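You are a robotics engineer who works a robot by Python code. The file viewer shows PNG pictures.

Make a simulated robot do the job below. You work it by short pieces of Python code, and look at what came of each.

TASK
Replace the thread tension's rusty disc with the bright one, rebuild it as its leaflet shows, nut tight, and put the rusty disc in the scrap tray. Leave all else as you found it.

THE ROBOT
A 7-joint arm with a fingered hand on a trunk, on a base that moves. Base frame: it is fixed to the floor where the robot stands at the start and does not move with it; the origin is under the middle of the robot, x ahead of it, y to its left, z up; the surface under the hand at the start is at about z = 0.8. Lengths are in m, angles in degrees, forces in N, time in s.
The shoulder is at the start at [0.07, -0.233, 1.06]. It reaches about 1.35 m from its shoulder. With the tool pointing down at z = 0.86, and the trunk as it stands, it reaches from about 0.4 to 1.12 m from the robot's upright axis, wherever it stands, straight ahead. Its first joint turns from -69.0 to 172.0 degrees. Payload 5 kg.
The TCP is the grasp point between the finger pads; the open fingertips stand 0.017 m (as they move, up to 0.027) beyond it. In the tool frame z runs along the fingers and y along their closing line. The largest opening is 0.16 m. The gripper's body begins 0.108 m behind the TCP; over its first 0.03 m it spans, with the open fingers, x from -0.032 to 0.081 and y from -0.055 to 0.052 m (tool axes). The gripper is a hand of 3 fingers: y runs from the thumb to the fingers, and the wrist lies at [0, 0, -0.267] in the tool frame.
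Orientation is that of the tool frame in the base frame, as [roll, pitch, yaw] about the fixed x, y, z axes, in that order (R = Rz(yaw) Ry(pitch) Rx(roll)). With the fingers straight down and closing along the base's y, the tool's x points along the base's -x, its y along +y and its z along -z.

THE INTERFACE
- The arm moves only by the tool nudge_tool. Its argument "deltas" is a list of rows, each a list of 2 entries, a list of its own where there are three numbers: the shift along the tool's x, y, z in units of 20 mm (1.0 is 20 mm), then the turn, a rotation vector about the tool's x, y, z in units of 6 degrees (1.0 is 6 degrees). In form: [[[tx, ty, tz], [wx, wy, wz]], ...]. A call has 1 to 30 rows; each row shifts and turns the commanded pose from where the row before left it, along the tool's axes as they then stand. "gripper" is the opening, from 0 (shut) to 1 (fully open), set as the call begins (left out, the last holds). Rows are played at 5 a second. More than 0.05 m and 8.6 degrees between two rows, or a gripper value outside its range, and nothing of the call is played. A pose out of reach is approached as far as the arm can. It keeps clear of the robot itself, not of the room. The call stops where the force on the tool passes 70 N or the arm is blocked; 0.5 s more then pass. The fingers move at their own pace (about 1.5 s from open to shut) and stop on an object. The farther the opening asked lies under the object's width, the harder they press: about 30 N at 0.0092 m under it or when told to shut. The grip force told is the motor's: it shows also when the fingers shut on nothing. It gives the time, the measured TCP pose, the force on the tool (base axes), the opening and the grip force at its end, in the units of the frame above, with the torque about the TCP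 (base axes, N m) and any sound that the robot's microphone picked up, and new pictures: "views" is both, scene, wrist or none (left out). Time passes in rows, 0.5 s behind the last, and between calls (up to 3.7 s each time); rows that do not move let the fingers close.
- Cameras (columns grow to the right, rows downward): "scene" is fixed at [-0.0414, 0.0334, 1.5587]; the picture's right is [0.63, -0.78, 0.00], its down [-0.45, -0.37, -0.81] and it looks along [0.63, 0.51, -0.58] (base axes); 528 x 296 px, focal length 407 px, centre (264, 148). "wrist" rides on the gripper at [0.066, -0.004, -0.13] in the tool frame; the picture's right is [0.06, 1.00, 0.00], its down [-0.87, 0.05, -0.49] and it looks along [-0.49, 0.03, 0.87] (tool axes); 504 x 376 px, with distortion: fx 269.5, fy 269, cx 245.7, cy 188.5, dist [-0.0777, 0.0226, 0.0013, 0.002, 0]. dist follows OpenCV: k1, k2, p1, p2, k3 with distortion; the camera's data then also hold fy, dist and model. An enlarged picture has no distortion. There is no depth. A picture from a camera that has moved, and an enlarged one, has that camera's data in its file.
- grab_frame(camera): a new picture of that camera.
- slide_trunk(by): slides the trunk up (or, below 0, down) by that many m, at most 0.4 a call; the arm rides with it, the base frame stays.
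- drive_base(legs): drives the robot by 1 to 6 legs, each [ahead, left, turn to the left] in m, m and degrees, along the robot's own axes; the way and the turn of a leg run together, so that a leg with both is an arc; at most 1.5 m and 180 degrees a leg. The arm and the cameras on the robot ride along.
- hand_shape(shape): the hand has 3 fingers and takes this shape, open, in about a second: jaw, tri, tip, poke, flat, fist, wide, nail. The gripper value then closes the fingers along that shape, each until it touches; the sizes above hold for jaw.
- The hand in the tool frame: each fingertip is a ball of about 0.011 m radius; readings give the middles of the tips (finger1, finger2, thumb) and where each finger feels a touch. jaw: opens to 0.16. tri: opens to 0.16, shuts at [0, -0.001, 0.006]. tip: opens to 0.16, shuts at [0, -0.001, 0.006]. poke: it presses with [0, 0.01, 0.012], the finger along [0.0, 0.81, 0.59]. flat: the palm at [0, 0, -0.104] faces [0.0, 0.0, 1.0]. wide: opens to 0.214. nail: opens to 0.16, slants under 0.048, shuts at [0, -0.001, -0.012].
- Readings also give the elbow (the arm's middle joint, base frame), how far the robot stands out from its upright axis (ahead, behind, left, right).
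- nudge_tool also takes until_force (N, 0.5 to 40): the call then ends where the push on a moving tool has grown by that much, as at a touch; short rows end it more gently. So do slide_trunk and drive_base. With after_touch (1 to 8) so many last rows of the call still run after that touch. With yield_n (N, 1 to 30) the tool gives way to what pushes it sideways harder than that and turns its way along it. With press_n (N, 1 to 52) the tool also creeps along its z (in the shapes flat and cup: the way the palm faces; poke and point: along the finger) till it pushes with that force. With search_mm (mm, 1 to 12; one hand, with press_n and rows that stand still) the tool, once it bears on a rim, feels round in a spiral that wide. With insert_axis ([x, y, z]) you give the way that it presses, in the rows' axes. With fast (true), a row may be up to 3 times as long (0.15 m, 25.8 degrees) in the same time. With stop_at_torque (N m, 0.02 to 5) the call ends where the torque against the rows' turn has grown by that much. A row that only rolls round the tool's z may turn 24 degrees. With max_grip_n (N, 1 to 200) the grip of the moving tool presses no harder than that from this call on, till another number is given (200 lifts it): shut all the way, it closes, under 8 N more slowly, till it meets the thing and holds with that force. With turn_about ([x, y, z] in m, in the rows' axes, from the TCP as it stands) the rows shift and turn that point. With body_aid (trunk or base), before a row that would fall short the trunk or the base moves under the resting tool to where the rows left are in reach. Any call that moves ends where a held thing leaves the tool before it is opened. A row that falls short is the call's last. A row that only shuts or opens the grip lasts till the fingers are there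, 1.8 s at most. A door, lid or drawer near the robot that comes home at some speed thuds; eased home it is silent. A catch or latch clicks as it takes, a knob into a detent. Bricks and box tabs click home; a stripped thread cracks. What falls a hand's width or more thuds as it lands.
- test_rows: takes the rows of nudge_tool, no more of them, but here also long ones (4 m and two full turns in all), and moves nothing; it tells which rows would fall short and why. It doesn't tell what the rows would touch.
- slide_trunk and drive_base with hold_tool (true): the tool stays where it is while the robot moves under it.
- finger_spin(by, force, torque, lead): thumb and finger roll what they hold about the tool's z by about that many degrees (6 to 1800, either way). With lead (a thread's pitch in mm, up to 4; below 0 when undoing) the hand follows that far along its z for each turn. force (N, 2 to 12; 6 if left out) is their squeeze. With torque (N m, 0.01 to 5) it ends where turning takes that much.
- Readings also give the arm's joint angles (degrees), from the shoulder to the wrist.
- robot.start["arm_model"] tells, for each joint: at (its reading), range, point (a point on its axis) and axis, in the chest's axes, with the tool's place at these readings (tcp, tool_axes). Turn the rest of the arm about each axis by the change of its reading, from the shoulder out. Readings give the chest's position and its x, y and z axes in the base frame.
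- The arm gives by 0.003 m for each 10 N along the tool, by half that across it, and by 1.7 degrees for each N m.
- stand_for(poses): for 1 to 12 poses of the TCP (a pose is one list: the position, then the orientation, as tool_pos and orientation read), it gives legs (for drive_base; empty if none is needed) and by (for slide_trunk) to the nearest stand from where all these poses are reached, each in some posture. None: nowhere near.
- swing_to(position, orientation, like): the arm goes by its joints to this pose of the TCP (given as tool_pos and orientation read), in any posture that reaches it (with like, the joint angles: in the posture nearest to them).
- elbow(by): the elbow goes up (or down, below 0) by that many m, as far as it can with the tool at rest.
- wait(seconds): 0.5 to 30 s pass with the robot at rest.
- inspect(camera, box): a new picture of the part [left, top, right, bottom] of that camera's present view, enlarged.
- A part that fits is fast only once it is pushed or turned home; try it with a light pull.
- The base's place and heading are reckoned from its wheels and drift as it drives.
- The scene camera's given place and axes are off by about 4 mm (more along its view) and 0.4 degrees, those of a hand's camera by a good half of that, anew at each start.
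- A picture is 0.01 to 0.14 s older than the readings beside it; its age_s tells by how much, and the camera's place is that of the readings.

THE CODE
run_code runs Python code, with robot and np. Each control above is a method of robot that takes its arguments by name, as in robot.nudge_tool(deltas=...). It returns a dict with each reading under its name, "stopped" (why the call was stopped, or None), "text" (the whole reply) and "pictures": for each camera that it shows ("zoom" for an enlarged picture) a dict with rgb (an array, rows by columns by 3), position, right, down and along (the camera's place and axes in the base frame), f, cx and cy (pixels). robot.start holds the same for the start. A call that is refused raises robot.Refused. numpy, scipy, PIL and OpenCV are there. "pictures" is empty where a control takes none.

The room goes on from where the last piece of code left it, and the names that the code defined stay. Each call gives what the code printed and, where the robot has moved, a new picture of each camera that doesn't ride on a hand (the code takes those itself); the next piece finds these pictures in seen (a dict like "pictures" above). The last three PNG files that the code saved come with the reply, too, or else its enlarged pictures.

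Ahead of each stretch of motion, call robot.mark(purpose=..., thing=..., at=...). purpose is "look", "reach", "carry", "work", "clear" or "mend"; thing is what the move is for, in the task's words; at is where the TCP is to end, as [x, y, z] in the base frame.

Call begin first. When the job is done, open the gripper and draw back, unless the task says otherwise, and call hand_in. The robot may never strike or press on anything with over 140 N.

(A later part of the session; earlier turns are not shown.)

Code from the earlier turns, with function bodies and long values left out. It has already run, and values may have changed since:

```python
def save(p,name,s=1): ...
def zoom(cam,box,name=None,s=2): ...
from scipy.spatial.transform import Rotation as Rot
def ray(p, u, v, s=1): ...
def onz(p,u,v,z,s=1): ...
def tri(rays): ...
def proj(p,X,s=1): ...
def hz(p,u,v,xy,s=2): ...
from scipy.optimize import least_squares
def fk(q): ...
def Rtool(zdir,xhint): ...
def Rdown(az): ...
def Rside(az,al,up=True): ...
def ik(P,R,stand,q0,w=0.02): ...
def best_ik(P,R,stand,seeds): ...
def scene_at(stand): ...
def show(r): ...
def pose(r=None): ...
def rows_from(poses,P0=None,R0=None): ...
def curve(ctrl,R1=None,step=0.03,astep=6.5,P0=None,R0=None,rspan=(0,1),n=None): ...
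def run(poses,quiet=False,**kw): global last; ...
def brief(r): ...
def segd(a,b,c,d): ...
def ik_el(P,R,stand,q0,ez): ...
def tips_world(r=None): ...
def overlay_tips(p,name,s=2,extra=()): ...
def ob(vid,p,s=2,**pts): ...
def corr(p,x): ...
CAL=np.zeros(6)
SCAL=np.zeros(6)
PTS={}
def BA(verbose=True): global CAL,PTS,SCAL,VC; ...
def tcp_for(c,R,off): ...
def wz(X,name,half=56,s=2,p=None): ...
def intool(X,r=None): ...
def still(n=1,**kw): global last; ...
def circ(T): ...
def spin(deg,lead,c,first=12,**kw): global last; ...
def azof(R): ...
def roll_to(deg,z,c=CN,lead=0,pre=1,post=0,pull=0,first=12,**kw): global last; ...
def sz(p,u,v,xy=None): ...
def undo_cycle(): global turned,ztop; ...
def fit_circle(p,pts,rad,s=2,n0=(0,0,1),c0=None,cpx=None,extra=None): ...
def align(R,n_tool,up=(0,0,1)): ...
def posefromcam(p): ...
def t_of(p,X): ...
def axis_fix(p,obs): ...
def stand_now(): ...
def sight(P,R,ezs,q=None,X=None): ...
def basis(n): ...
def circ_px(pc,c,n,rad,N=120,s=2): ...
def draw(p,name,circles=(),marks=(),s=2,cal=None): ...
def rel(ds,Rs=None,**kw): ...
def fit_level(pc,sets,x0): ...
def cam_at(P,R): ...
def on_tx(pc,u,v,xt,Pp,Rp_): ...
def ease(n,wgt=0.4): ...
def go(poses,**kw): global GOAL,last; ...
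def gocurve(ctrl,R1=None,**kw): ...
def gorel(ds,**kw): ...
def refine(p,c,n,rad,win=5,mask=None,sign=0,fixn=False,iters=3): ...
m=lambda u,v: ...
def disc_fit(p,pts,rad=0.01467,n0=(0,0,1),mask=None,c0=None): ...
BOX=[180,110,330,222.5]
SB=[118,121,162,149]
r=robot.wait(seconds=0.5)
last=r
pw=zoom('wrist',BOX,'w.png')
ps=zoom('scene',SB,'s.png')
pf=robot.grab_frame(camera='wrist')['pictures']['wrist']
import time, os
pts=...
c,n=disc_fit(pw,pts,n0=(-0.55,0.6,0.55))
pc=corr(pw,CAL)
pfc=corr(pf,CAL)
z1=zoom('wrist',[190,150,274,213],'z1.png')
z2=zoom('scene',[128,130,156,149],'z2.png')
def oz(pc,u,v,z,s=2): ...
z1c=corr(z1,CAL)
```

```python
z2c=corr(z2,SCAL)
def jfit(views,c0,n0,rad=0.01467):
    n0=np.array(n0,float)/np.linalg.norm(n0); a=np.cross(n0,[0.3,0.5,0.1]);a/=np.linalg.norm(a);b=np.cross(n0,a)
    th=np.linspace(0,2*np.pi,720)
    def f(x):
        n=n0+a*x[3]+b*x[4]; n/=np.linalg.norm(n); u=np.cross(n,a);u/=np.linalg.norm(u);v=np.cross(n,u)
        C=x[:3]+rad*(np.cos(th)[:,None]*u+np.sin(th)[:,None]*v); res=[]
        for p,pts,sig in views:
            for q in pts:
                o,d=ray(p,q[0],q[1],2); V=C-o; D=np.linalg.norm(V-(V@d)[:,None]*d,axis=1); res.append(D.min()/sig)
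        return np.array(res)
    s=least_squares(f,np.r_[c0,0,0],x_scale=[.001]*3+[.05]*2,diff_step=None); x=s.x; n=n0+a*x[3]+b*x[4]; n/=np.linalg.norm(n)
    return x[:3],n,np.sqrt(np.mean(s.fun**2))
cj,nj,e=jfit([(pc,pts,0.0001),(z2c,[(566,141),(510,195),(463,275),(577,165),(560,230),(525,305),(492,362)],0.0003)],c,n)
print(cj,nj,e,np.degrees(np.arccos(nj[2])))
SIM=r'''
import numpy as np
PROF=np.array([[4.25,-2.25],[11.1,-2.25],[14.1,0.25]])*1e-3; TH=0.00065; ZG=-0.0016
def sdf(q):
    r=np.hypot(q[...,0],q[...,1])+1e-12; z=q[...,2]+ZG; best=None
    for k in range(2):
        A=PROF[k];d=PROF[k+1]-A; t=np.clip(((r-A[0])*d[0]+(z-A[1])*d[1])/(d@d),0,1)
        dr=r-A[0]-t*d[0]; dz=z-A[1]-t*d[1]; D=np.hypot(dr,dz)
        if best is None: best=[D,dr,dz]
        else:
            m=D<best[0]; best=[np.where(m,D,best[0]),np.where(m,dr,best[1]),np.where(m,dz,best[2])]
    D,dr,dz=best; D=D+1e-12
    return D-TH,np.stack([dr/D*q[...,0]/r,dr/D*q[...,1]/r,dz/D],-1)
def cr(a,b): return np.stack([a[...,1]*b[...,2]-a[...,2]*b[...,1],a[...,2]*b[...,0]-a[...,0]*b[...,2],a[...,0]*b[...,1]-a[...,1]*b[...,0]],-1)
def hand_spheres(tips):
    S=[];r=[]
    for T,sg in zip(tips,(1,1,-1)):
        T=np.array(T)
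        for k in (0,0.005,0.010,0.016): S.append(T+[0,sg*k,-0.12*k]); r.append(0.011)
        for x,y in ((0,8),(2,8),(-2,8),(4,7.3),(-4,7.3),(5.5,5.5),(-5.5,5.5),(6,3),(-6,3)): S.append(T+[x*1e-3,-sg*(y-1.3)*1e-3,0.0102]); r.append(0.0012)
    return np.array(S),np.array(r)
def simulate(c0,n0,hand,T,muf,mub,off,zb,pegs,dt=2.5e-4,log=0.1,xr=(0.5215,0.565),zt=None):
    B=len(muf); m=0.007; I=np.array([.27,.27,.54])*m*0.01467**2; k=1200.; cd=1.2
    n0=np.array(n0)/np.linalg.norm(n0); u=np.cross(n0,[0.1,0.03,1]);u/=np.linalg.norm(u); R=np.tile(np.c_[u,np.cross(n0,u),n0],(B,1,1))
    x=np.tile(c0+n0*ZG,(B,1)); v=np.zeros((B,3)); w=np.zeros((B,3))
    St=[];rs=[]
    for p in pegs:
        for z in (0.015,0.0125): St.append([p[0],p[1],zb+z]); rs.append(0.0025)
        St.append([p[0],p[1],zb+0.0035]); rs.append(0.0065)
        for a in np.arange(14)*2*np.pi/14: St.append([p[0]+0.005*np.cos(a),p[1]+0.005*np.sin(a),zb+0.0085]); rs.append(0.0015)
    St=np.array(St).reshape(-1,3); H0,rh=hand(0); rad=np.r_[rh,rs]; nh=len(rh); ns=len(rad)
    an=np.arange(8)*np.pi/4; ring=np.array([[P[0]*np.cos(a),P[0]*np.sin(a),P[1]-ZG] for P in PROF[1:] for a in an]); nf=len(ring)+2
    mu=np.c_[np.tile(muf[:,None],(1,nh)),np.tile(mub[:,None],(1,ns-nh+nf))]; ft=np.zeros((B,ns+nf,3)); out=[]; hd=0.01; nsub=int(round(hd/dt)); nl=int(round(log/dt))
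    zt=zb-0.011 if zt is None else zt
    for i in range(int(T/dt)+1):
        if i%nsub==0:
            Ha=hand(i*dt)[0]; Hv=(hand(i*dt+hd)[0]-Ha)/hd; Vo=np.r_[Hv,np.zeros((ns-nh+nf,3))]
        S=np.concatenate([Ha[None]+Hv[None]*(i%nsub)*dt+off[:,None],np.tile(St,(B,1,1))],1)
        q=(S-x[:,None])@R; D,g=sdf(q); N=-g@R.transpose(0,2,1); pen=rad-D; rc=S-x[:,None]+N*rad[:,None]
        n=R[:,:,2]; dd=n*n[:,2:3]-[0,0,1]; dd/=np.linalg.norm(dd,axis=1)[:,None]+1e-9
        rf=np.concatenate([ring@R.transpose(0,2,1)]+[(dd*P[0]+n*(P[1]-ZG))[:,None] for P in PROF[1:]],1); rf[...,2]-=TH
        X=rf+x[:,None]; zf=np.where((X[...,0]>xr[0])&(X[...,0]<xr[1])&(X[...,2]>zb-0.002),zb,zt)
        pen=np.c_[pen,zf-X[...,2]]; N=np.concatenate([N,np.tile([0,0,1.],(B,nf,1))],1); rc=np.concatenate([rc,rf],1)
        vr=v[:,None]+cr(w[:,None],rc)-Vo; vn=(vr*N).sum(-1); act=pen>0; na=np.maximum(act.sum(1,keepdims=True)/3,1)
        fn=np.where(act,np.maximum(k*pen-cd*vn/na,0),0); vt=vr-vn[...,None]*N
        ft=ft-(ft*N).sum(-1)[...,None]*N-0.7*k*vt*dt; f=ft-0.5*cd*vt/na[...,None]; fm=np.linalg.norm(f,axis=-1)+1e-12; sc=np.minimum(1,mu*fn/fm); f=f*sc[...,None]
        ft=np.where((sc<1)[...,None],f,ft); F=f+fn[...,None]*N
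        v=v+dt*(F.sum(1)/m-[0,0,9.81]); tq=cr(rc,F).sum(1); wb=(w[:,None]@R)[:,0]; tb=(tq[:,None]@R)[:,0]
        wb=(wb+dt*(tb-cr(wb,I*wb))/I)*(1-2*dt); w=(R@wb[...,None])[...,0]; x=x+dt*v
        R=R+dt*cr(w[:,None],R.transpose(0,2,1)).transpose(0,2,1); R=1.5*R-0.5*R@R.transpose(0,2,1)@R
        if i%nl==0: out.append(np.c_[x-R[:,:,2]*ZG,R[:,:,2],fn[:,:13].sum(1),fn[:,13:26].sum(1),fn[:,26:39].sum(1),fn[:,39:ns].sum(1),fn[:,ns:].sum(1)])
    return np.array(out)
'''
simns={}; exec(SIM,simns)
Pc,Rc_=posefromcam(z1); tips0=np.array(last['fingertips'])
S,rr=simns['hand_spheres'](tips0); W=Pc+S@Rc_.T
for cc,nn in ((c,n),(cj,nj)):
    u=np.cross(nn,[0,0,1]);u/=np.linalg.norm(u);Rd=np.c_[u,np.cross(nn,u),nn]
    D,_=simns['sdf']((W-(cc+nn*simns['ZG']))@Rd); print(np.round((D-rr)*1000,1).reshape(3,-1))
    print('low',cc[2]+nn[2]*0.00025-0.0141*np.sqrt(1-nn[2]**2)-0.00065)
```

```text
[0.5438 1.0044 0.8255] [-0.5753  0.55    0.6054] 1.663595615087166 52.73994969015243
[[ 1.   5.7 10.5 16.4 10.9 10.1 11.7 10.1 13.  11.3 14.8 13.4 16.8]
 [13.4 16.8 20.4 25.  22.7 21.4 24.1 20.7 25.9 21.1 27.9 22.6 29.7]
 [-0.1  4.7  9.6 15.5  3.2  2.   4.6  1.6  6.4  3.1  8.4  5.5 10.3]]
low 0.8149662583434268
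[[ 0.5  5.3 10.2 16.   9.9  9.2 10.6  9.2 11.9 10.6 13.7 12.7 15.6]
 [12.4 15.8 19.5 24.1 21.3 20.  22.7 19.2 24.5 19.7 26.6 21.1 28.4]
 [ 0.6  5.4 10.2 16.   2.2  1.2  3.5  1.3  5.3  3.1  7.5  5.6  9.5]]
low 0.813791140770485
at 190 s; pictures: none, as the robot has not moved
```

```python
simulate=simns['simulate']; hs=simns['hand_spheres']
G0=0.0181
def tips_at(g):
    h=(g-G0)/2
    return [[0.015,0.0191+h,-0.0127],[-0.015,0.0191+h,-0.0127],[0.0004,-0.0204-h,-0.0137]]
def mkhand(keys):
    K=np.array(keys,float)   # t,dx,dy,dz (mm),daz,gap(mm)
    def hand(t):
        k=[np.interp(t,K[:,0],K[:,j]) for j in range(1,6)]
        S,r=hs(tips_at(k[4]*1e-3)); R=Rot.from_euler('z',k[3],degrees=True).as_matrix()@Rc_
        return Pc+np.array(k[:3])*1e-3+S@R.T,r
    return hand
muf=np.array([0.6,0.6,1,1,1,1.5,1.5,2.0]); mub=np.array([0.3,0.8,0.3,0.6,1.0,0.5,1.0,1.0]); off=np.zeros((8,3))
PEGS=[PTS['p5'],PTS['p4']]
def show(o,times,log=0.1):
    for t in times:
        a=o[min(int(round(t/log)),len(o)-1)]
        print('t%.1f'%t,' | '.join('%5.1f %5.1f %4.1f T%3.0f A%4.0f'%((q[0]-0.5)*1e3,(q[1]-1)*1e3,(q[2]-0.8)*1e3,np.degrees(np.arccos(np.clip(q[5],-1,1))),np.degrees(np.arctan2(q[4],q[3]))%360) for q in a))
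t0=time.time()
o=simulate(cj,nj,mkhand([[0,0,0,0,0,18.1],[1,0,0,0,0,18.1]]),0.6,muf,mub,off,0.8135,PEGS)
print(time.time()-t0); show(o,[0,0.1,0.3,0.6]); print(np.round(o[-1][:,6:],3))
```

```text
3.8815011978149414
t0.0  43.8   4.4 25.5 T 53 A 136 |  43.8   4.4 25.5 T 53 A 136 |  43.8   4.4 25.5 T 53 A 136 |  43.8   4.4 25.5 T 53 A 136 |  43.8   4.4 25.5 T 53 A 136 |  43.8   4.4 25.5 T 53 A 136 |  43.8   4.4 25.5 T 53 A 136 |  43.8   4.4 25.5 T 53 A 136
t0.1  43.3   6.2 23.6 T 43 A 144 |  43.7   4.4 25.2 T 53 A 138 |  43.3   5.3 24.2 T 47 A 140 |  43.7   4.4 25.2 T 53 A 138 |  43.7   4.4 25.2 T 53 A 138 |  43.6   4.5 25.1 T 52 A 138 |  43.7   4.4 25.2 T 53 A 138 |  43.7   4.4 25.2 T 53 A 138
t0.3  43.3   6.2 23.6 T 43 A 144 |  43.7   4.4 25.2 T 53 A 138 |  43.3   5.3 24.2 T 47 A 140 |  43.7   4.4 25.2 T 53 A 138 |  43.7   4.4 25.2 T 53 A 138 |  43.6   4.5 25.1 T 52 A 138 |  43.7   4.4 25.2 T 53 A 138 |  43.7   4.4 25.2 T 53 A 138
t0.6  43.3   6.2 23.6 T 43 A 144 |  43.7   4.4 25.2 T 53 A 138 |  43.3   5.3 24.2 T 47 A 140 |  43.7   4.4 25.2 T 53 A 138 |  43.7   4.4 25.2 T 53 A 138 |  43.6   4.5 25.1 T 52 A 138 |  43.7   4.4 25.2 T 53 A 138 |  43.7   4.4 25.2 T 53 A 138
[[0.018 0.    0.034 0.041 0.052]
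 [0.018 0.    0.    0.013 0.05 ]
 [0.018 0.    0.021 0.022 0.038]
 [0.013 0.    0.    0.016 0.05 ]
 [0.015 0.    0.    0.014 0.051]
 [0.01  0.    0.    0.017 0.044]
 [0.013 0.    0.    0.014 0.049]
 [0.014 0.    0.    0.015 0.049]]
at 190 s; pictures: none, as the robot has not moved
```

```python
cands={
 'close':[[0,0,0,0,0,18.1],[0.1,0,0,0,0,18.1],[1.1,0,0,0,0,8]],
 'y+close':[[0,0,0,0,0,18.1],[0.1,0,0,0,0,18.1],[1.1,4,10,0,0,4]],
 'y only':[[0,0,0,0,0,18.1],[0.1,0,0,0,0,18.1],[1.1,0,12,0,0,18.1]],
 'diag':[[0,0,0,0,0,18.1],[0.1,0,0,0,0,18.1],[1.1,-12,6,3,0,18.1]],
}
for k,v in cands.items():
    o=simulate(cj,nj,mkhand(v),1.4,muf,mub,off,0.8135,PEGS); print(k); show(o[:,[1,2,3,4,6]],[0.3,0.5,0.7,0.9,1.1,1.4]); print(np.round(o[:,:,6:].max(0).max(0),2))
```

```text
close
t0.3  43.4   4.5 25.4 T 54 A 143 |  43.4   5.9 24.8 T 50 A 146 |  43.4   4.7 25.3 T 53 A 144 |  43.4   4.5 25.5 T 54 A 143 |  43.4   4.5 25.3 T 54 A 142
t0.5  43.5   5.3 25.6 T 56 A 150 |  43.6   6.8 25.3 T 53 A 151 |  43.5   5.6 25.6 T 55 A 150 |  43.5   5.3 25.7 T 56 A 149 |  43.5   5.1 25.9 T 56 A 149
t0.7  43.3   6.0 26.2 T 60 A 155 |  43.7   7.7 25.5 T 55 A 157 |  43.4   6.3 26.1 T 59 A 155 |  43.7   5.8 26.0 T 58 A 153 |  43.7   5.6 26.2 T 59 A 152
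t0.9  42.1   6.9 27.0 T 67 A 164 |  43.5   8.4 25.8 T 57 A 164 |  42.4   7.2 26.8 T 65 A 163 |  43.7   5.9 26.5 T 62 A 155 |  43.6   5.6 27.0 T 62 A 157
t1.1  43.7   8.6 26.2 T 60 A 166 |  43.2   9.1 26.1 T 59 A 170 |  41.3   7.8 27.3 T 70 A 172 |  43.4  10.2 26.0 T 58 A 168 |  42.7  11.9 26.1 T 59 A 183
t1.4  43.7   8.7 26.2 T 60 A 166 |  43.3   9.2 26.1 T 59 A 170 |  41.2   7.8 27.3 T 71 A 172 |  43.5  10.3 25.9 T 58 A 165 |  43.3  12.3 25.6 T 56 A 165
[0.49 0.   0.88 0.67 0.23]
y+close
t0.3  44.0   5.6 25.5 T 55 A 148 |  43.9   8.2 24.4 T 48 A 155 |  44.2   6.7 25.5 T 54 A 147 |  44.0   5.6 25.5 T 55 A 148 |  43.9   5.8 25.2 T 53 A 148
t0.5  44.8   7.7 25.9 T 58 A 156 |  44.5  11.0 25.0 T 51 A 165 |  45.2  10.0 25.7 T 56 A 155 |  44.7   7.7 25.9 T 58 A 156 |  45.3   9.0 26.1 T 59 A 153
t0.7  45.1   9.5 26.0 T 59 A 166 |  44.8  13.7 25.5 T 55 A 175 |  45.8  12.9 25.9 T 58 A 165 |  45.2   9.5 26.0 T 59 A 166 |  46.2  11.9 26.4 T 61 A 160
t0.9  44.6  11.0 26.4 T 62 A 177 |  43.5  14.7 25.7 T 56 A 194 |  45.8  15.5 26.3 T 60 A 177 |  45.4  11.5 26.2 T 60 A 176 |  46.7  14.7 26.7 T 64 A 168
t1.1  44.9  12.6 26.2 T 60 A 191 |  42.0  15.3 26.0 T 59 A 210 |  44.9  16.8 26.7 T 64 A 193 |  45.1  12.7 26.3 T 61 A 189 |  46.6  17.4 27.0 T 67 A 179
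t1.4  44.9  12.6 26.2 T 60 A 191 |  42.0  15.3 26.0 T 59 A 211 |  44.9  16.7 26.7 T 64 A 193 |  45.1  12.6 26.3 T 61 A 189 |  46.6  17.4 27.0 T 67 A 179
[0.55 0.   0.79 0.13 0.65]
y only
t0.3  43.5   4.5 25.4 T 54 A 142 |  43.0   7.8 23.4 T 42 A 148 |  43.9   5.5 25.1 T 52 A 147 |  44.1   5.3 25.3 T 54 A 146 |  44.1   5.4 25.3 T 54 A 146
t0.5  43.4   4.6 25.5 T 55 A 144 |  42.2   9.8 22.5 T 36 A 161 |  44.0   6.7 25.2 T 53 A 150 |  44.4   6.6 25.6 T 56 A 149 |  44.4   6.6 25.5 T 55 A 149
t0.7  43.3   4.6 25.5 T 55 A 145 |  41.9  10.9 22.3 T 35 A 169 |  44.3   7.9 25.2 T 53 A 156 |  44.8   7.7 25.7 T 56 A 155 |  44.8   7.7 25.6 T 56 A 155
t0.9  43.3   4.6 25.5 T 55 A 145 |  41.9  11.8 22.3 T 35 A 177 |  44.7   9.0 25.2 T 53 A 163 |  45.2   8.8 25.8 T 57 A 161 |  45.2   8.9 25.7 T 57 A 161
t1.1  43.3   4.6 25.5 T 55 A 145 |  41.9  12.7 22.3 T 35 A 184 |  45.0  10.2 25.2 T 53 A 168 |  45.6  10.0 25.7 T 57 A 167 |  45.7  10.1 25.7 T 56 A 167
t1.4  43.3   4.6 25.5 T 55 A 145 |  41.9  12.8 22.3 T 35 A 184 |  45.0  10.2 25.2 T 53 A 168 |  45.6  10.0 25.7 T 57 A 167 |  45.7  10.1 25.7 T 56 A 167
[0.16 0.   0.29 0.04 0.35]
diag
t0.3  42.7   4.6 25.8 T 57 A 151 |  40.2   7.1 22.8 T 39 A 154 |  41.8   4.9 25.0 T 52 A 152 |  42.7   4.6 25.8 T 57 A 150 |  42.7   4.6 25.8 T 57 A 150
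t0.5  41.6   4.9 26.5 T 62 A 157 |  38.1   7.7 22.9 T 40 A 168 |  39.8   5.4 25.1 T 52 A 164 |  41.6   4.9 26.5 T 62 A 157 |  41.6   5.0 26.5 T 62 A 157
t0.7  40.5   5.3 27.0 T 67 A 164 |  35.5   8.4 23.0 T 40 A 173 |  37.8   5.8 25.3 T 53 A 176 |  40.5   5.4 27.0 T 67 A 164 |  40.6   5.4 27.0 T 67 A 164
t0.9  39.3   5.8 27.5 T 73 A 172 |  33.0   9.1 23.0 T 40 A 175 |  35.7   6.4 25.6 T 56 A 180 |  39.3   5.9 27.5 T 73 A 172 |  39.4   5.9 27.5 T 73 A 172
t1.1  37.9   6.3 27.9 T 79 A 181 |  30.7   9.7 23.1 T 41 A 176 |  34.3   7.0 26.3 T 61 A 183 |  37.9   6.4 27.9 T 79 A 181 |  37.9   6.5 27.9 T 79 A 181
t1.4  37.9   6.4 27.9 T 79 A 181 |  30.7   9.8 23.1 T 41 A 176 |  34.4   7.0 26.3 T 61 A 183 |  37.9   6.4 27.9 T 79 A 181 |  37.9   6.5 27.9 T 79 A 181
[0.24 0.   0.15 0.04 0.48]
at 190 s; pictures: none, as the robot has not moved
```

```python
muf=np.array([0.6,1,1,1,1.5,1.5,2.0,1.2]); mub=np.array([0.8,0.35,0.6,1.0,0.5,1.0,1.0,0.8]); off=np.zeros((8,3))
cands={
 'A':[[0,0,0,0,0,18.1],[0.05,0,0,0,0,18.1],[1.05,12,12,0,0,6],[1.45,17,14,0,0,3],[1.6,17,14,0,0,3],[2.2,2,13,4,0,3],[2.8,-14,12,6,0,40]],
 'B':[[0,0,0,0,0,18.1],[0.05,0,0,0,0,18.1],[1.05,12,15,0,10,8],[1.45,15,22,0,15,3],[1.6,15,22,0,15,3],[2.2,2,22,4,15,3],[2.8,-16,22,6,15,40]],
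}
for k,v in cands.items():
    o=simulate(cj,nj,mkhand(v),3.1,muf,mub,off,0.8135,PEGS); print(k); show(o[:,[0,1,2,3,4,5]],[0.5,1.0,1.5,1.9,2.2,2.4,2.6,2.8,3.1]); print(np.round(o[:,:,6:].max(0).max(0),2))
```

```text
A
t0.5  47.6  11.8 24.5 T 48 A 173 |  48.6  12.1 25.2 T 52 A 161 |  49.0  11.4 25.7 T 56 A 154 |  49.0  11.5 25.7 T 56 A 154 |  48.5  10.3 25.4 T 54 A 161 |  49.1  10.6 26.3 T 58 A 151
t1.0  49.2  15.5 23.7 T 45 A 209 |  51.4  17.8 25.7 T 56 A 195 |  53.2  18.7 26.2 T 60 A 185 |  52.2  18.3 26.0 T 58 A 191 |  50.6  13.8 24.8 T 51 A 201 |  55.1  18.3 26.8 T 65 A 165
t1.5  54.3  17.7 23.8 T 48 A 216 |  54.6  18.8 26.0 T 60 A 214 |  54.2  19.2 26.3 T 61 A 217 |  54.0  19.2 25.9 T 60 A 218 |  56.2  16.0 25.3 T 58 A 204 |  59.1  21.4 27.2 T 69 A 183
t1.9  49.6  17.9 26.6 T 64 A 188 |  48.7  19.4 26.5 T 63 A 194 |  51.4  20.0 27.3 T 71 A 177 |  51.0  20.0 27.1 T 69 A 180 |  51.7  16.1 27.5 T 73 A 186 |  53.7  21.4 28.2 T 90 A 169
t2.2  44.9  17.8 28.0 T 83 A 180 |  43.4  19.5 27.4 T 71 A 176 |  45.9  19.9 28.2 T 92 A 170 |  45.7  19.9 28.2 T 90 A 170 |  46.0  15.7 28.2 T 96 A 188 |  44.9  21.3 27.4 T111 A 189
t2.4  45.3  16.8 28.0 T 81 A 172 |  43.6  18.5 27.3 T 70 A 171 |  46.5  18.8 28.2 T 89 A 166 |  46.2  18.7 28.2 T 87 A 166 |  39.0  14.3 26.0 T124 A 191 |  40.6  20.9 24.9 T131 A 172
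t2.6  45.6  15.5 27.9 T 79 A 171 |  43.7  17.5 27.1 T 68 A 166 |  46.9  17.6 28.2 T 86 A 160 |  46.6  17.4 28.1 T 84 A 163 |  31.8  14.9 14.5 T179 A 345 |  36.3  22.5 19.2 T160 A  49
t2.8  45.8  14.3 27.8 T 77 A 169 |  44.0  16.5 26.9 T 66 A 162 |  47.3  16.2 28.1 T 83 A 162 |  47.0  16.1 28.0 T 81 A 162 |  31.4  15.3 14.4 T180 A 343 |  36.6  22.1 19.4 T159 A 106
t3.1  45.8  14.4 27.8 T 77 A 169 |  43.9  16.5 26.9 T 66 A 164 |  47.3  16.2 28.1 T 83 A 162 |  47.0  16.2 28.0 T 81 A 161 |  31.4  15.3 14.4 T180 A 343 |  36.1  22.2 19.4 T159 A  34
[1.9  0.   3.05 0.08 1.73]
B
t0.5  47.1  10.5 25.0 T 52 A 164 |  47.6  13.2 25.1 T 52 A 162 |  47.3  10.4 25.1 T 52 A 164 |  48.0  12.1 25.7 T 56 A 156 |  47.6  11.5 25.1 T 52 A 170 |  48.0  11.2 25.9 T 57 A 156
t1.0  48.8  15.4 23.5 T 43 A 208 |  50.6  21.2 25.6 T 55 A 193 |  49.1  15.2 23.7 T 44 A 203 |  51.5  21.6 25.8 T 57 A 185 |  48.8  16.1 23.8 T 44 A 202 |  52.8  20.4 26.4 T 61 A 175
t1.5  51.5  22.4 24.1 T 51 A 219 |  49.4  25.2 25.9 T 60 A 231 |  52.1  22.1 24.7 T 54 A 220 |  53.2  24.4 26.3 T 61 A 206 |  51.4  22.7 24.3 T 52 A 223 |  54.2  26.1 27.1 T 69 A 195
t1.9  46.7  22.8 26.6 T 63 A 202 |  43.9  26.1 26.3 T 60 A 212 |  47.8  22.2 26.9 T 67 A 213 |  49.0  22.7 27.9 T 80 A 191 |  45.7  23.5 26.3 T 61 A 201 |  48.8  25.1 28.3 T 95 A 182
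t2.2  42.7  22.6 27.9 T 79 A 210 |  38.7  26.2 26.8 T 66 A 197 |  43.5  22.1 28.0 T 82 A 215 |  43.1  21.7 28.7 T110 A 188 |  41.8  23.5 27.7 T 76 A 203 |  43.2  24.5 30.0 T104 A 179
t2.4  42.6  22.7 27.9 T 79 A 205 |  38.6  26.3 26.8 T 65 A 191 |  43.4  22.3 28.0 T 82 A 208 |  38.5  19.5 25.6 T127 A 204 |  41.8  23.5 27.7 T 76 A 204 |  38.5  23.0 27.3 T112 A 155
t2.6  42.7  22.6 27.9 T 79 A 207 |  38.6  26.2 26.8 T 66 A 191 |  43.4  22.2 28.0 T 82 A 209 |  31.8  20.5 14.4 T180 A  16 |  41.8  23.4 27.7 T 76 A 203 |  29.4  27.6 21.2 T149 A  17
t2.8  42.7  22.5 27.9 T 79 A 208 |  38.6  26.2 26.8 T 66 A 191 |  43.5  22.0 28.0 T 82 A 212 |  31.8  20.5 14.4 T180 A  18 |  41.8  23.3 27.8 T 76 A 203 |  25.3  28.5 14.3 T129 A   5
t3.1  42.7  22.5 27.9 T 79 A 208 |  38.6  26.2 26.8 T 66 A 191 |  43.5  22.1 28.0 T 82 A 210 |  31.8  20.5 14.4 T180 A  18 |  41.8  23.3 27.8 T 76 A 203 |  25.3  28.5 14.3 T129 A   5
[2.14 0.   3.59 2.19 2.  ]
at 190 s; pictures: none, as the robot has not moved
```

```python
robot.mark(purpose='mend',thing='bright disc',at=[0.556,1.006,0.8149])
r=rel([(0.0015,0.002,0),(0.0035,0.004,0),(0.0055,0.006,0)],gripper=0.078,max_grip_n=2,until_force=4)
pw=zoom('wrist',BOX,'w.png')
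ps=zoom('scene',[124,124,160,148],'s.png')
```

```text
stop: None | t 191.1 pos [0.5477, 0.9996, 0.8149] ori [178.9, 0.2, 74.4] F [-0.8, 0.1, -0.2] T [0.03, 0.0, -0.01] gap 0.0158 gf 2.1 
  tips [[0.0145, 0.0185, -0.0122], [-0.0151, 0.0178, -0.0128], [-0.0012, -0.019, -0.0142]] q [109.3, -7.7, -123.5, 90.9, -54.2, 17.3, -155.7] elb [0.445, 0.6449, 1.4004]
   ["joints allow a turn about the tool's z of: [340.0, -30.0]"]
at 191 s; pictures: scene, w.png, s.png
```

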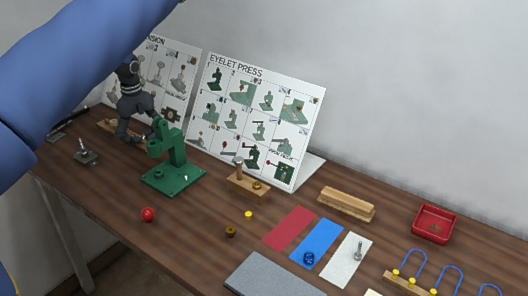

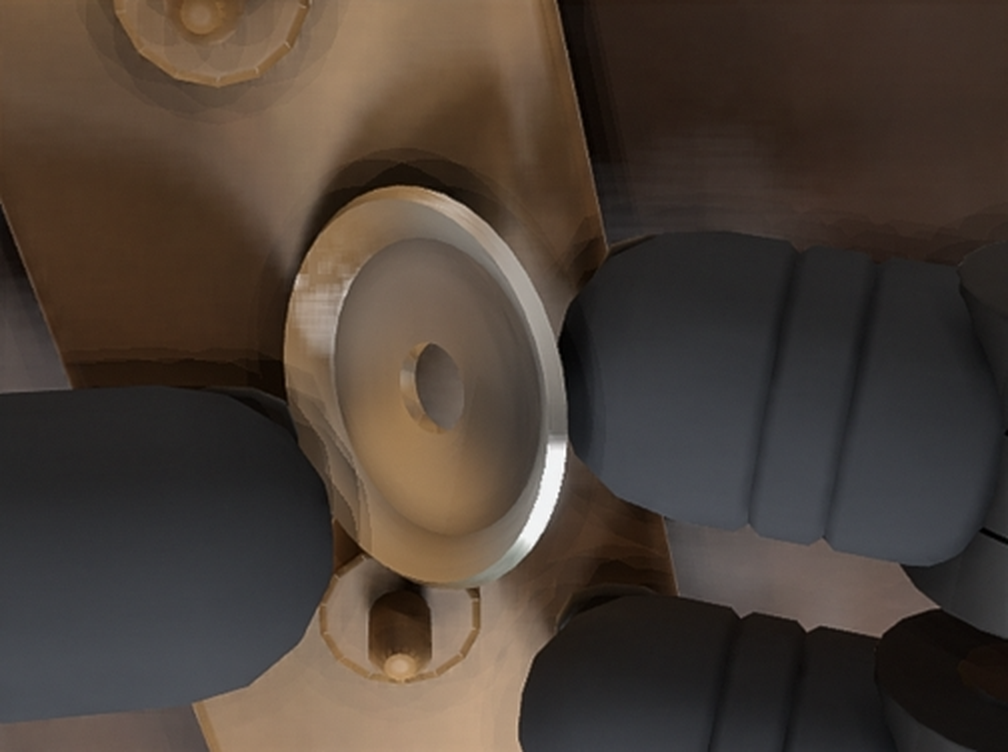

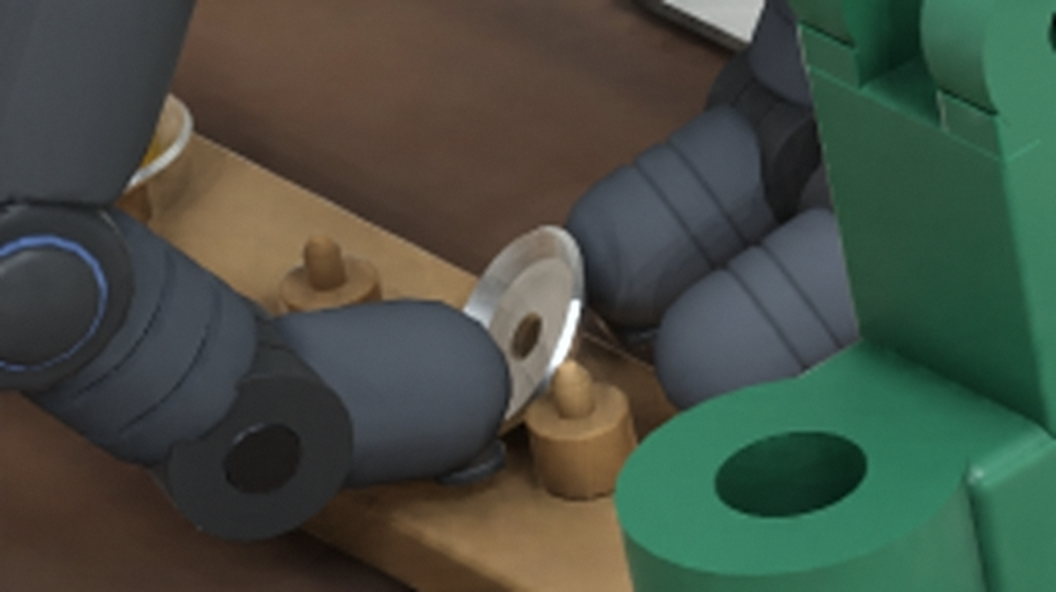

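```python
pw2=zoom('wrist',BOX,'w.png')
ps2=zoom('scene',[124,124,160,148],'s.png')
print(np.abs(pw2['rgb'].astype(float)-pw['rgb']).mean())
pts=[(400,185),(350,201),(308,254),(287,320),(287,390),(375,560),(420,581),(470,586),(520,563),(555,505),(567,430),(557,350),(530,280),(490,227),(445,195)]
c,n=disc_fit(pw,pts,n0=(-0.75,0.3,0.55))
def ta(n): print('tilt',round(np.degrees(np.arccos(n[2])),1),'az',round(np.degrees(np.arctan2(n[1],n[0]))%360,1))
ta(n)
```

```text
7.355735674884611
c [0.5489 1.0117 0.8241] n [-0.682  0.284  0.674] err 1.07 tool [ 0.0113 -0.002  -0.0113] [ 0.09   -0.7196 -0.6885]
tilt 47.6 az 157.4
at 191 s; pictures: w.png, s.png
```

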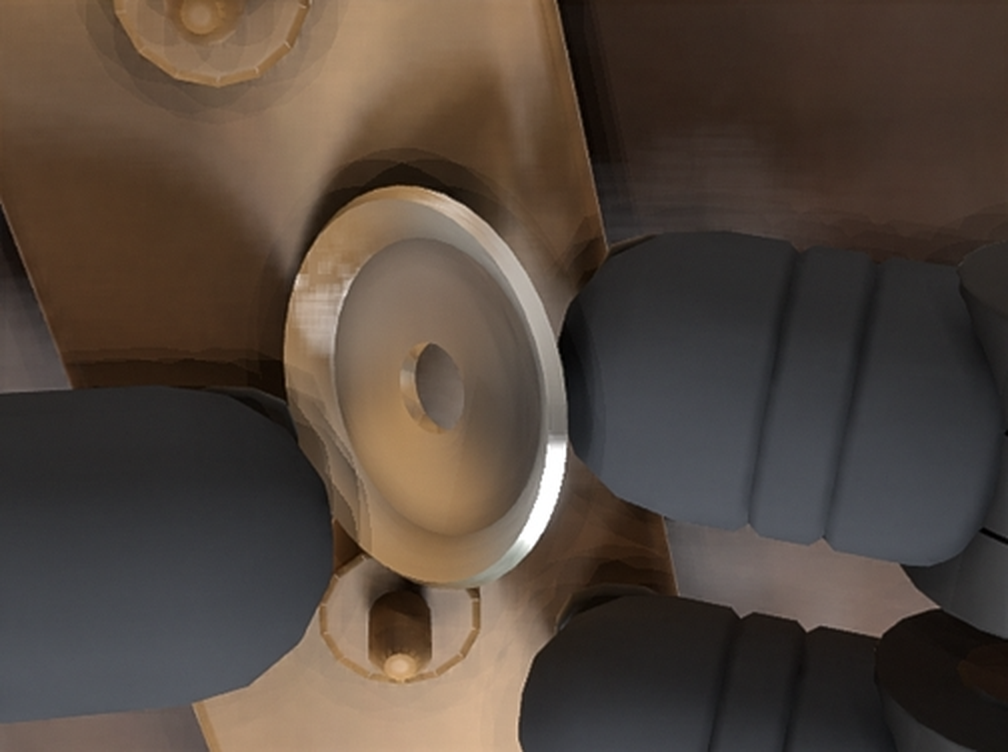

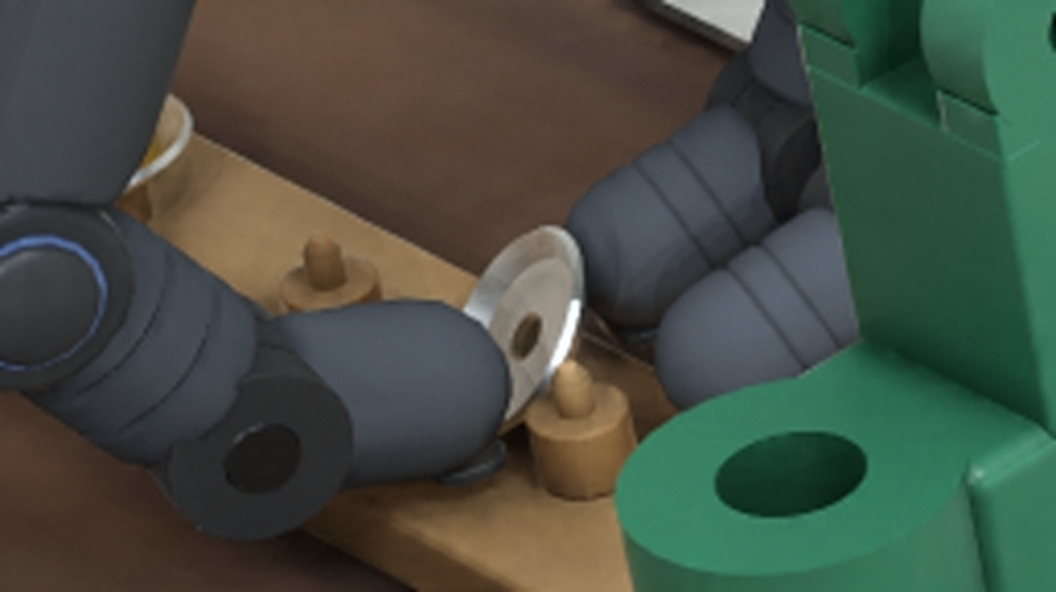

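```python
def state(pw,c,n,g):
    global Pc,Rc_
    Pc,Rc_=posefromcam(pw); S,rr=hs(tips_at(g)); W=Pc+S@Rc_.T
    u=np.cross(n,[0,0,1]);u/=np.linalg.norm(u);Rd=np.c_[u,np.cross(n,u),n]
    D,_=simns['sdf']((W-(c+n*simns['ZG']))@Rd); print(np.round((D-rr)*1000,1).reshape(3,-1)); print('low',c[2]+n[2]*0.00025-0.0141*np.sqrt(1-n[2]**2)-0.00065,'P',Pc)
c,n=disc_fit(pw,pts,n0=n,mask=lambda u,v: not (u<372 and v>392))
ta(n)
sc=corr(ps,SCAL)
cj,nj,e=jfit([(pc:=corr(pw,CAL),pts,0.0001),(sc,[(550,225),(505,250),(470,300),(578,250),(584,285),(572,340),(545,388),(512,420)],0.0003)],c,n); print(cj,nj,e); ta(nj)
state(pw,cj,nj,0.0158)
cands={
 'A':[[0,0,0,0,0,15.8],[0.05,0,0,0,0,15.8],[1.05,11,2,0,0,12.5],[1.2,11,2,0,0,12.5],[1.9,-3,2,6,0,12.5],[2.4,-12,2,6,0,12.5],[3.0,-22,2,6,0,32]],
 'B':[[0,0,0,0,0,15.8],[0.05,0,0,0,0,15.8],[1.05,11,3,0,0,12.5],[1.2,11,3,0,0,12.5],[1.9,-3,1,8,0,12.5],[2.4,-12,0,9,0,12.5],[3.0,-22,0,9,0,32]],
}
for k,v in cands.items():
    o=simulate(cj,nj,mkhand(v),3.2,muf,mub,off,0.8132,PEGS); print(k); show(o[:,[0,1,2,3,4,5]],[0.1,0.5,1.1,1.5,1.9,2.2,2.4,2.6,2.8,3.2]); print(np.round(o[:,:,6:].max(0).max(0),2))
```

```text
c [0.5489 1.0118 0.8244] n [-0.683   0.2814  0.674 ] err 0.54 tool [ 0.0114 -0.002  -0.0117] [ 0.0872 -0.7199 -0.6885]
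tilt 47.6 az 157.6
[0.5489 1.0115 0.8238] [-0.6798  0.28    0.6778] 1.20281049102787
tilt 47.3 az 157.6
[[-0.1  4.5  9.3 15.1 10.9 10.8 11.1 11.1 11.8 12.3 13.2 14.1 15. ]
 [10.  13.7 17.6 22.5 18.8 17.4 20.2 16.6 22.  16.9 24.1 18.4 25.9]
 [ 1.5  5.8 10.4 15.9  1.1  0.2  2.4  0.4  4.2  1.9  6.5  4.2  8.6]]
low 0.8129644486294382 P [0.548  1.0002 0.8128]
A
t0.1  49.0  11.5 23.5 T 44 A 167 |  48.8  11.9 23.2 T 43 A 170 |  48.9  11.7 23.4 T 44 A 168 |  49.0  11.6 23.5 T 44 A 167 |  48.9  11.7 23.4 T 44 A 168 |  49.0  11.6 23.5 T 44 A 167
t0.5  50.7  12.1 22.0 T 36 A 200 |  50.9  12.1 22.2 T 37 A 201 |  51.0  11.8 22.3 T 37 A 200 |  51.1  11.7 22.3 T 37 A 199 |  51.3  11.9 22.4 T 38 A 197 |  51.2  11.7 22.4 T 38 A 198
t1.1  51.2  16.6 18.4 T 16 A 240 |  56.1  13.1 22.2 T 37 A 204 |  56.2  12.8 22.2 T 38 A 203 |  55.2  13.3 21.8 T 35 A 211 |  56.4  12.8 22.3 T 38 A 202 |  56.3  12.6 22.2 T 38 A 202
t1.5  51.6  16.2 16.1 T  0 A 343 |  50.6  13.3 22.6 T 40 A 177 |  51.2  13.1 23.2 T 43 A 179 |  51.2  14.0 23.1 T 42 A 174 |  51.2  13.0 23.2 T 43 A 179 |  51.4  13.0 23.2 T 43 A 181
t1.9  51.6  16.2 16.1 T  0 A 352 |  42.2  13.5 22.7 T 40 A 177 |  44.4  13.2 24.9 T 53 A 178 |  45.8  14.1 25.9 T 60 A 175 |  44.4  13.1 24.9 T 53 A 178 |  46.4  13.0 26.2 T 63 A 179
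t2.2  51.6  16.2 16.1 T  0 A   4 |  36.8  13.7 22.6 T 40 A 177 |  39.0  13.3 24.9 T 53 A 178 |  43.0  14.0 27.1 T 72 A 174 |  39.0  13.2 24.9 T 53 A 178 |  43.6  13.0 27.3 T 75 A 178
t2.4  51.6  16.2 16.1 T  0 A 199 |  33.2  13.8 22.6 T 40 A 176 |  35.4  13.4 24.9 T 53 A 177 |  40.8  14.0 27.7 T 81 A 174 |  35.4  13.3 24.9 T 53 A 178 |  41.2  13.0 27.8 T 85 A 178
t2.6  51.6  16.2 16.1 T  0 A  33 |  32.9  13.5 22.5 T 39 A 175 |  35.3  13.0 24.9 T 53 A 176 |  40.7  13.5 27.7 T 81 A 172 |  35.2  12.8 24.9 T 53 A 177 |  41.0  12.5 27.8 T 85 A 175
t2.8  51.6  16.2 16.1 T  0 A  45 |  32.8  13.1 22.5 T 39 A 174 |  35.1  12.5 24.9 T 53 A 175 |  40.5  12.9 27.7 T 81 A 172 |  35.1  12.4 24.9 T 53 A 175 |  40.9  11.8 27.8 T 86 A 176
t3.2  51.6  16.2 16.1 T  0 A  64 |  32.7  12.8 22.6 T 39 A 173 |  35.0  12.0 25.0 T 53 A 174 |  40.4  12.3 27.7 T 81 A 170 |  35.0  11.9 25.0 T 53 A 174 |  40.7  11.2 27.8 T 86 A 175
[0.6  0.   1.71 0.03 1.72]
B
t0.1  49.0  11.6 23.5 T 44 A 167 |  48.8  12.0 23.2 T 43 A 170 |  48.9  11.7 23.4 T 44 A 168 |  49.0  11.6 23.5 T 44 A 167 |  48.9  11.7 23.4 T 44 A 168 |  49.0  11.6 23.5 T 44 A 167
t0.5  50.7  12.3 21.9 T 35 A 198 |  50.9  12.4 22.2 T 37 A 200 |  51.0  12.1 22.2 T 37 A 199 |  51.0  12.0 22.2 T 37 A 199 |  51.2  12.2 22.3 T 38 A 198 |  51.1  11.9 22.3 T 37 A 199
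t1.1  52.0  17.0 18.5 T 17 A 236 |  56.1  13.9 22.2 T 37 A 204 |  56.2  13.5 22.2 T 37 A 203 |  55.5  13.6 21.7 T 35 A 206 |  56.4  13.6 22.3 T 38 A 201 |  56.3  13.4 22.2 T 38 A 202
t1.5  50.8  16.7 17.6 T  8 A 163 |  50.6  13.7 22.8 T 40 A 178 |  51.5  13.5 23.6 T 45 A 179 |  51.5  13.7 23.4 T 44 A 178 |  51.5  13.4 23.6 T 45 A 179 |  51.7  13.4 23.7 T 46 A 180
t1.9  43.8  17.2 19.5 T 19 A 165 |  42.4  13.5 22.6 T 39 A 174 |  45.6  13.0 25.9 T 61 A 176 |  46.6  13.1 26.6 T 66 A 175 |  45.5  13.0 25.9 T 60 A 176 |  47.0  12.8 26.8 T 69 A 176
t2.2  38.8  17.7 19.7 T 20 A 164 |  37.2  13.6 22.6 T 39 A 173 |  42.6  12.7 27.2 T 73 A 173 |  43.6  12.9 27.5 T 78 A 173 |  40.5  12.9 26.2 T 63 A 173 |  44.0  12.4 27.7 T 81 A 175
t2.4  35.5  17.9 19.9 T 21 A 165 |  33.8  13.6 22.6 T 39 A 172 |  40.5  12.5 27.7 T 81 A 172 |  41.4  12.7 27.8 T 87 A 171 |  37.3  12.8 26.4 T 65 A 173 |  41.7  12.3 27.9 T 90 A 171
t2.6  35.4  17.6 19.9 T 21 A 163 |  34.3  12.7 16.1 T  0 A  81 |  40.4  12.0 27.7 T 82 A 170 |  41.2  12.1 27.9 T 87 A 170 |  37.1  12.3 26.4 T 65 A 172 |  41.6  11.7 27.9 T 90 A 172
t2.8  35.3  17.2 19.8 T 21 A 161 |  34.3  12.7 16.1 T  0 A  79 |  40.3  11.5 27.7 T 82 A 169 |  41.1  11.6 27.9 T 87 A 168 |  37.0  11.9 26.4 T 65 A 170 |  41.4  11.2 27.9 T 90 A 170
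t3.2  35.2  16.9 19.8 T 20 A 158 |  34.3  12.7 16.1 T  0 A  80 |  40.2  11.1 27.7 T 82 A 167 |  41.0  11.1 27.9 T 87 A 167 |  36.9  11.5 26.5 T 65 A 168 |  41.3  10.6 27.9 T 90 A 169
[0.48 0.   1.6  0.02 1.62]
at 191 s; pictures: none, as the robot has not moved
```

```python
C1,N1=cj.copy(),nj.copy(); P1=Pc.copy()
Pc=np.array([0.5424,0.9927,0.8147])
MF,MB=np.meshgrid([0.6,1.0,1.5],[0.25,0.4,0.6,1.0]); MF=MF.ravel(); MB=MB.ravel()
C0=np.array([0.5438,1.0044,0.8255]); N0=np.array([-0.5753,0.55,0.6054])
for dz in (0,-1.2):
    o=simulate(C0,N0,mkhand([[0,0,0,0,0,18.1],[0.25,0,0,0,0,17.7],[0.85,5.1,6.7,dz,0,16.3],[1.1,5.1,6.7,dz,0,15.8]]),1.1,MF,MB,np.zeros((12,3)),0.8133,PEGS)
    for i in range(4): print('mub',MB[3*i],end=' '); show(o[:,3*i:3*i+3],[1.1])
z1=zoom('wrist',[200,150,284,213],'z1.png')
z2=zoom('scene',[128,130,156,149],'z2.png')
```

```text
mub 0.25 t1.1  44.7  14.3 16.3 T  1 A 224 |  44.9  12.7 21.3 T 29 A 184 |  48.4  12.0 24.3 T 48 A 147
mub 0.4 t1.1  46.6  12.2 22.4 T 37 A 170 |  48.4  12.1 24.9 T 52 A 146 |  48.4  11.6 24.6 T 50 A 144
mub 0.6 t1.1  47.0  11.5 22.8 T 40 A 164 |  48.4  11.5 25.2 T 54 A 144 |  48.3  10.9 24.9 T 52 A 145
mub 1.0 t1.1  47.6   8.5 24.8 T 51 A 150 |  48.5  11.0 25.4 T 55 A 144 |  48.3  10.4 25.0 T 53 A 145
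mub 0.25 t1.1  45.6  13.1 21.9 T 33 A 194 |  46.6  12.6 22.3 T 37 A 183 |  48.2  12.0 23.4 T 43 A 156
mub 0.4 t1.1  47.3  12.2 22.7 T 40 A 173 |  47.8  11.5 23.4 T 43 A 165 |  48.3  11.5 23.7 T 45 A 153
mub 0.6 t1.1  47.8  11.5 23.5 T 44 A 165 |  48.3  11.2 24.4 T 49 A 151 |  48.3  10.8 24.1 T 47 A 152
mub 1.0 t1.1  48.1   9.4 24.5 T 49 A 154 |  48.3  10.8 24.6 T 50 A 150 |  48.2  10.1 24.2 T 48 A 153
at 191 s; pictures: z1.png, z2.png
```

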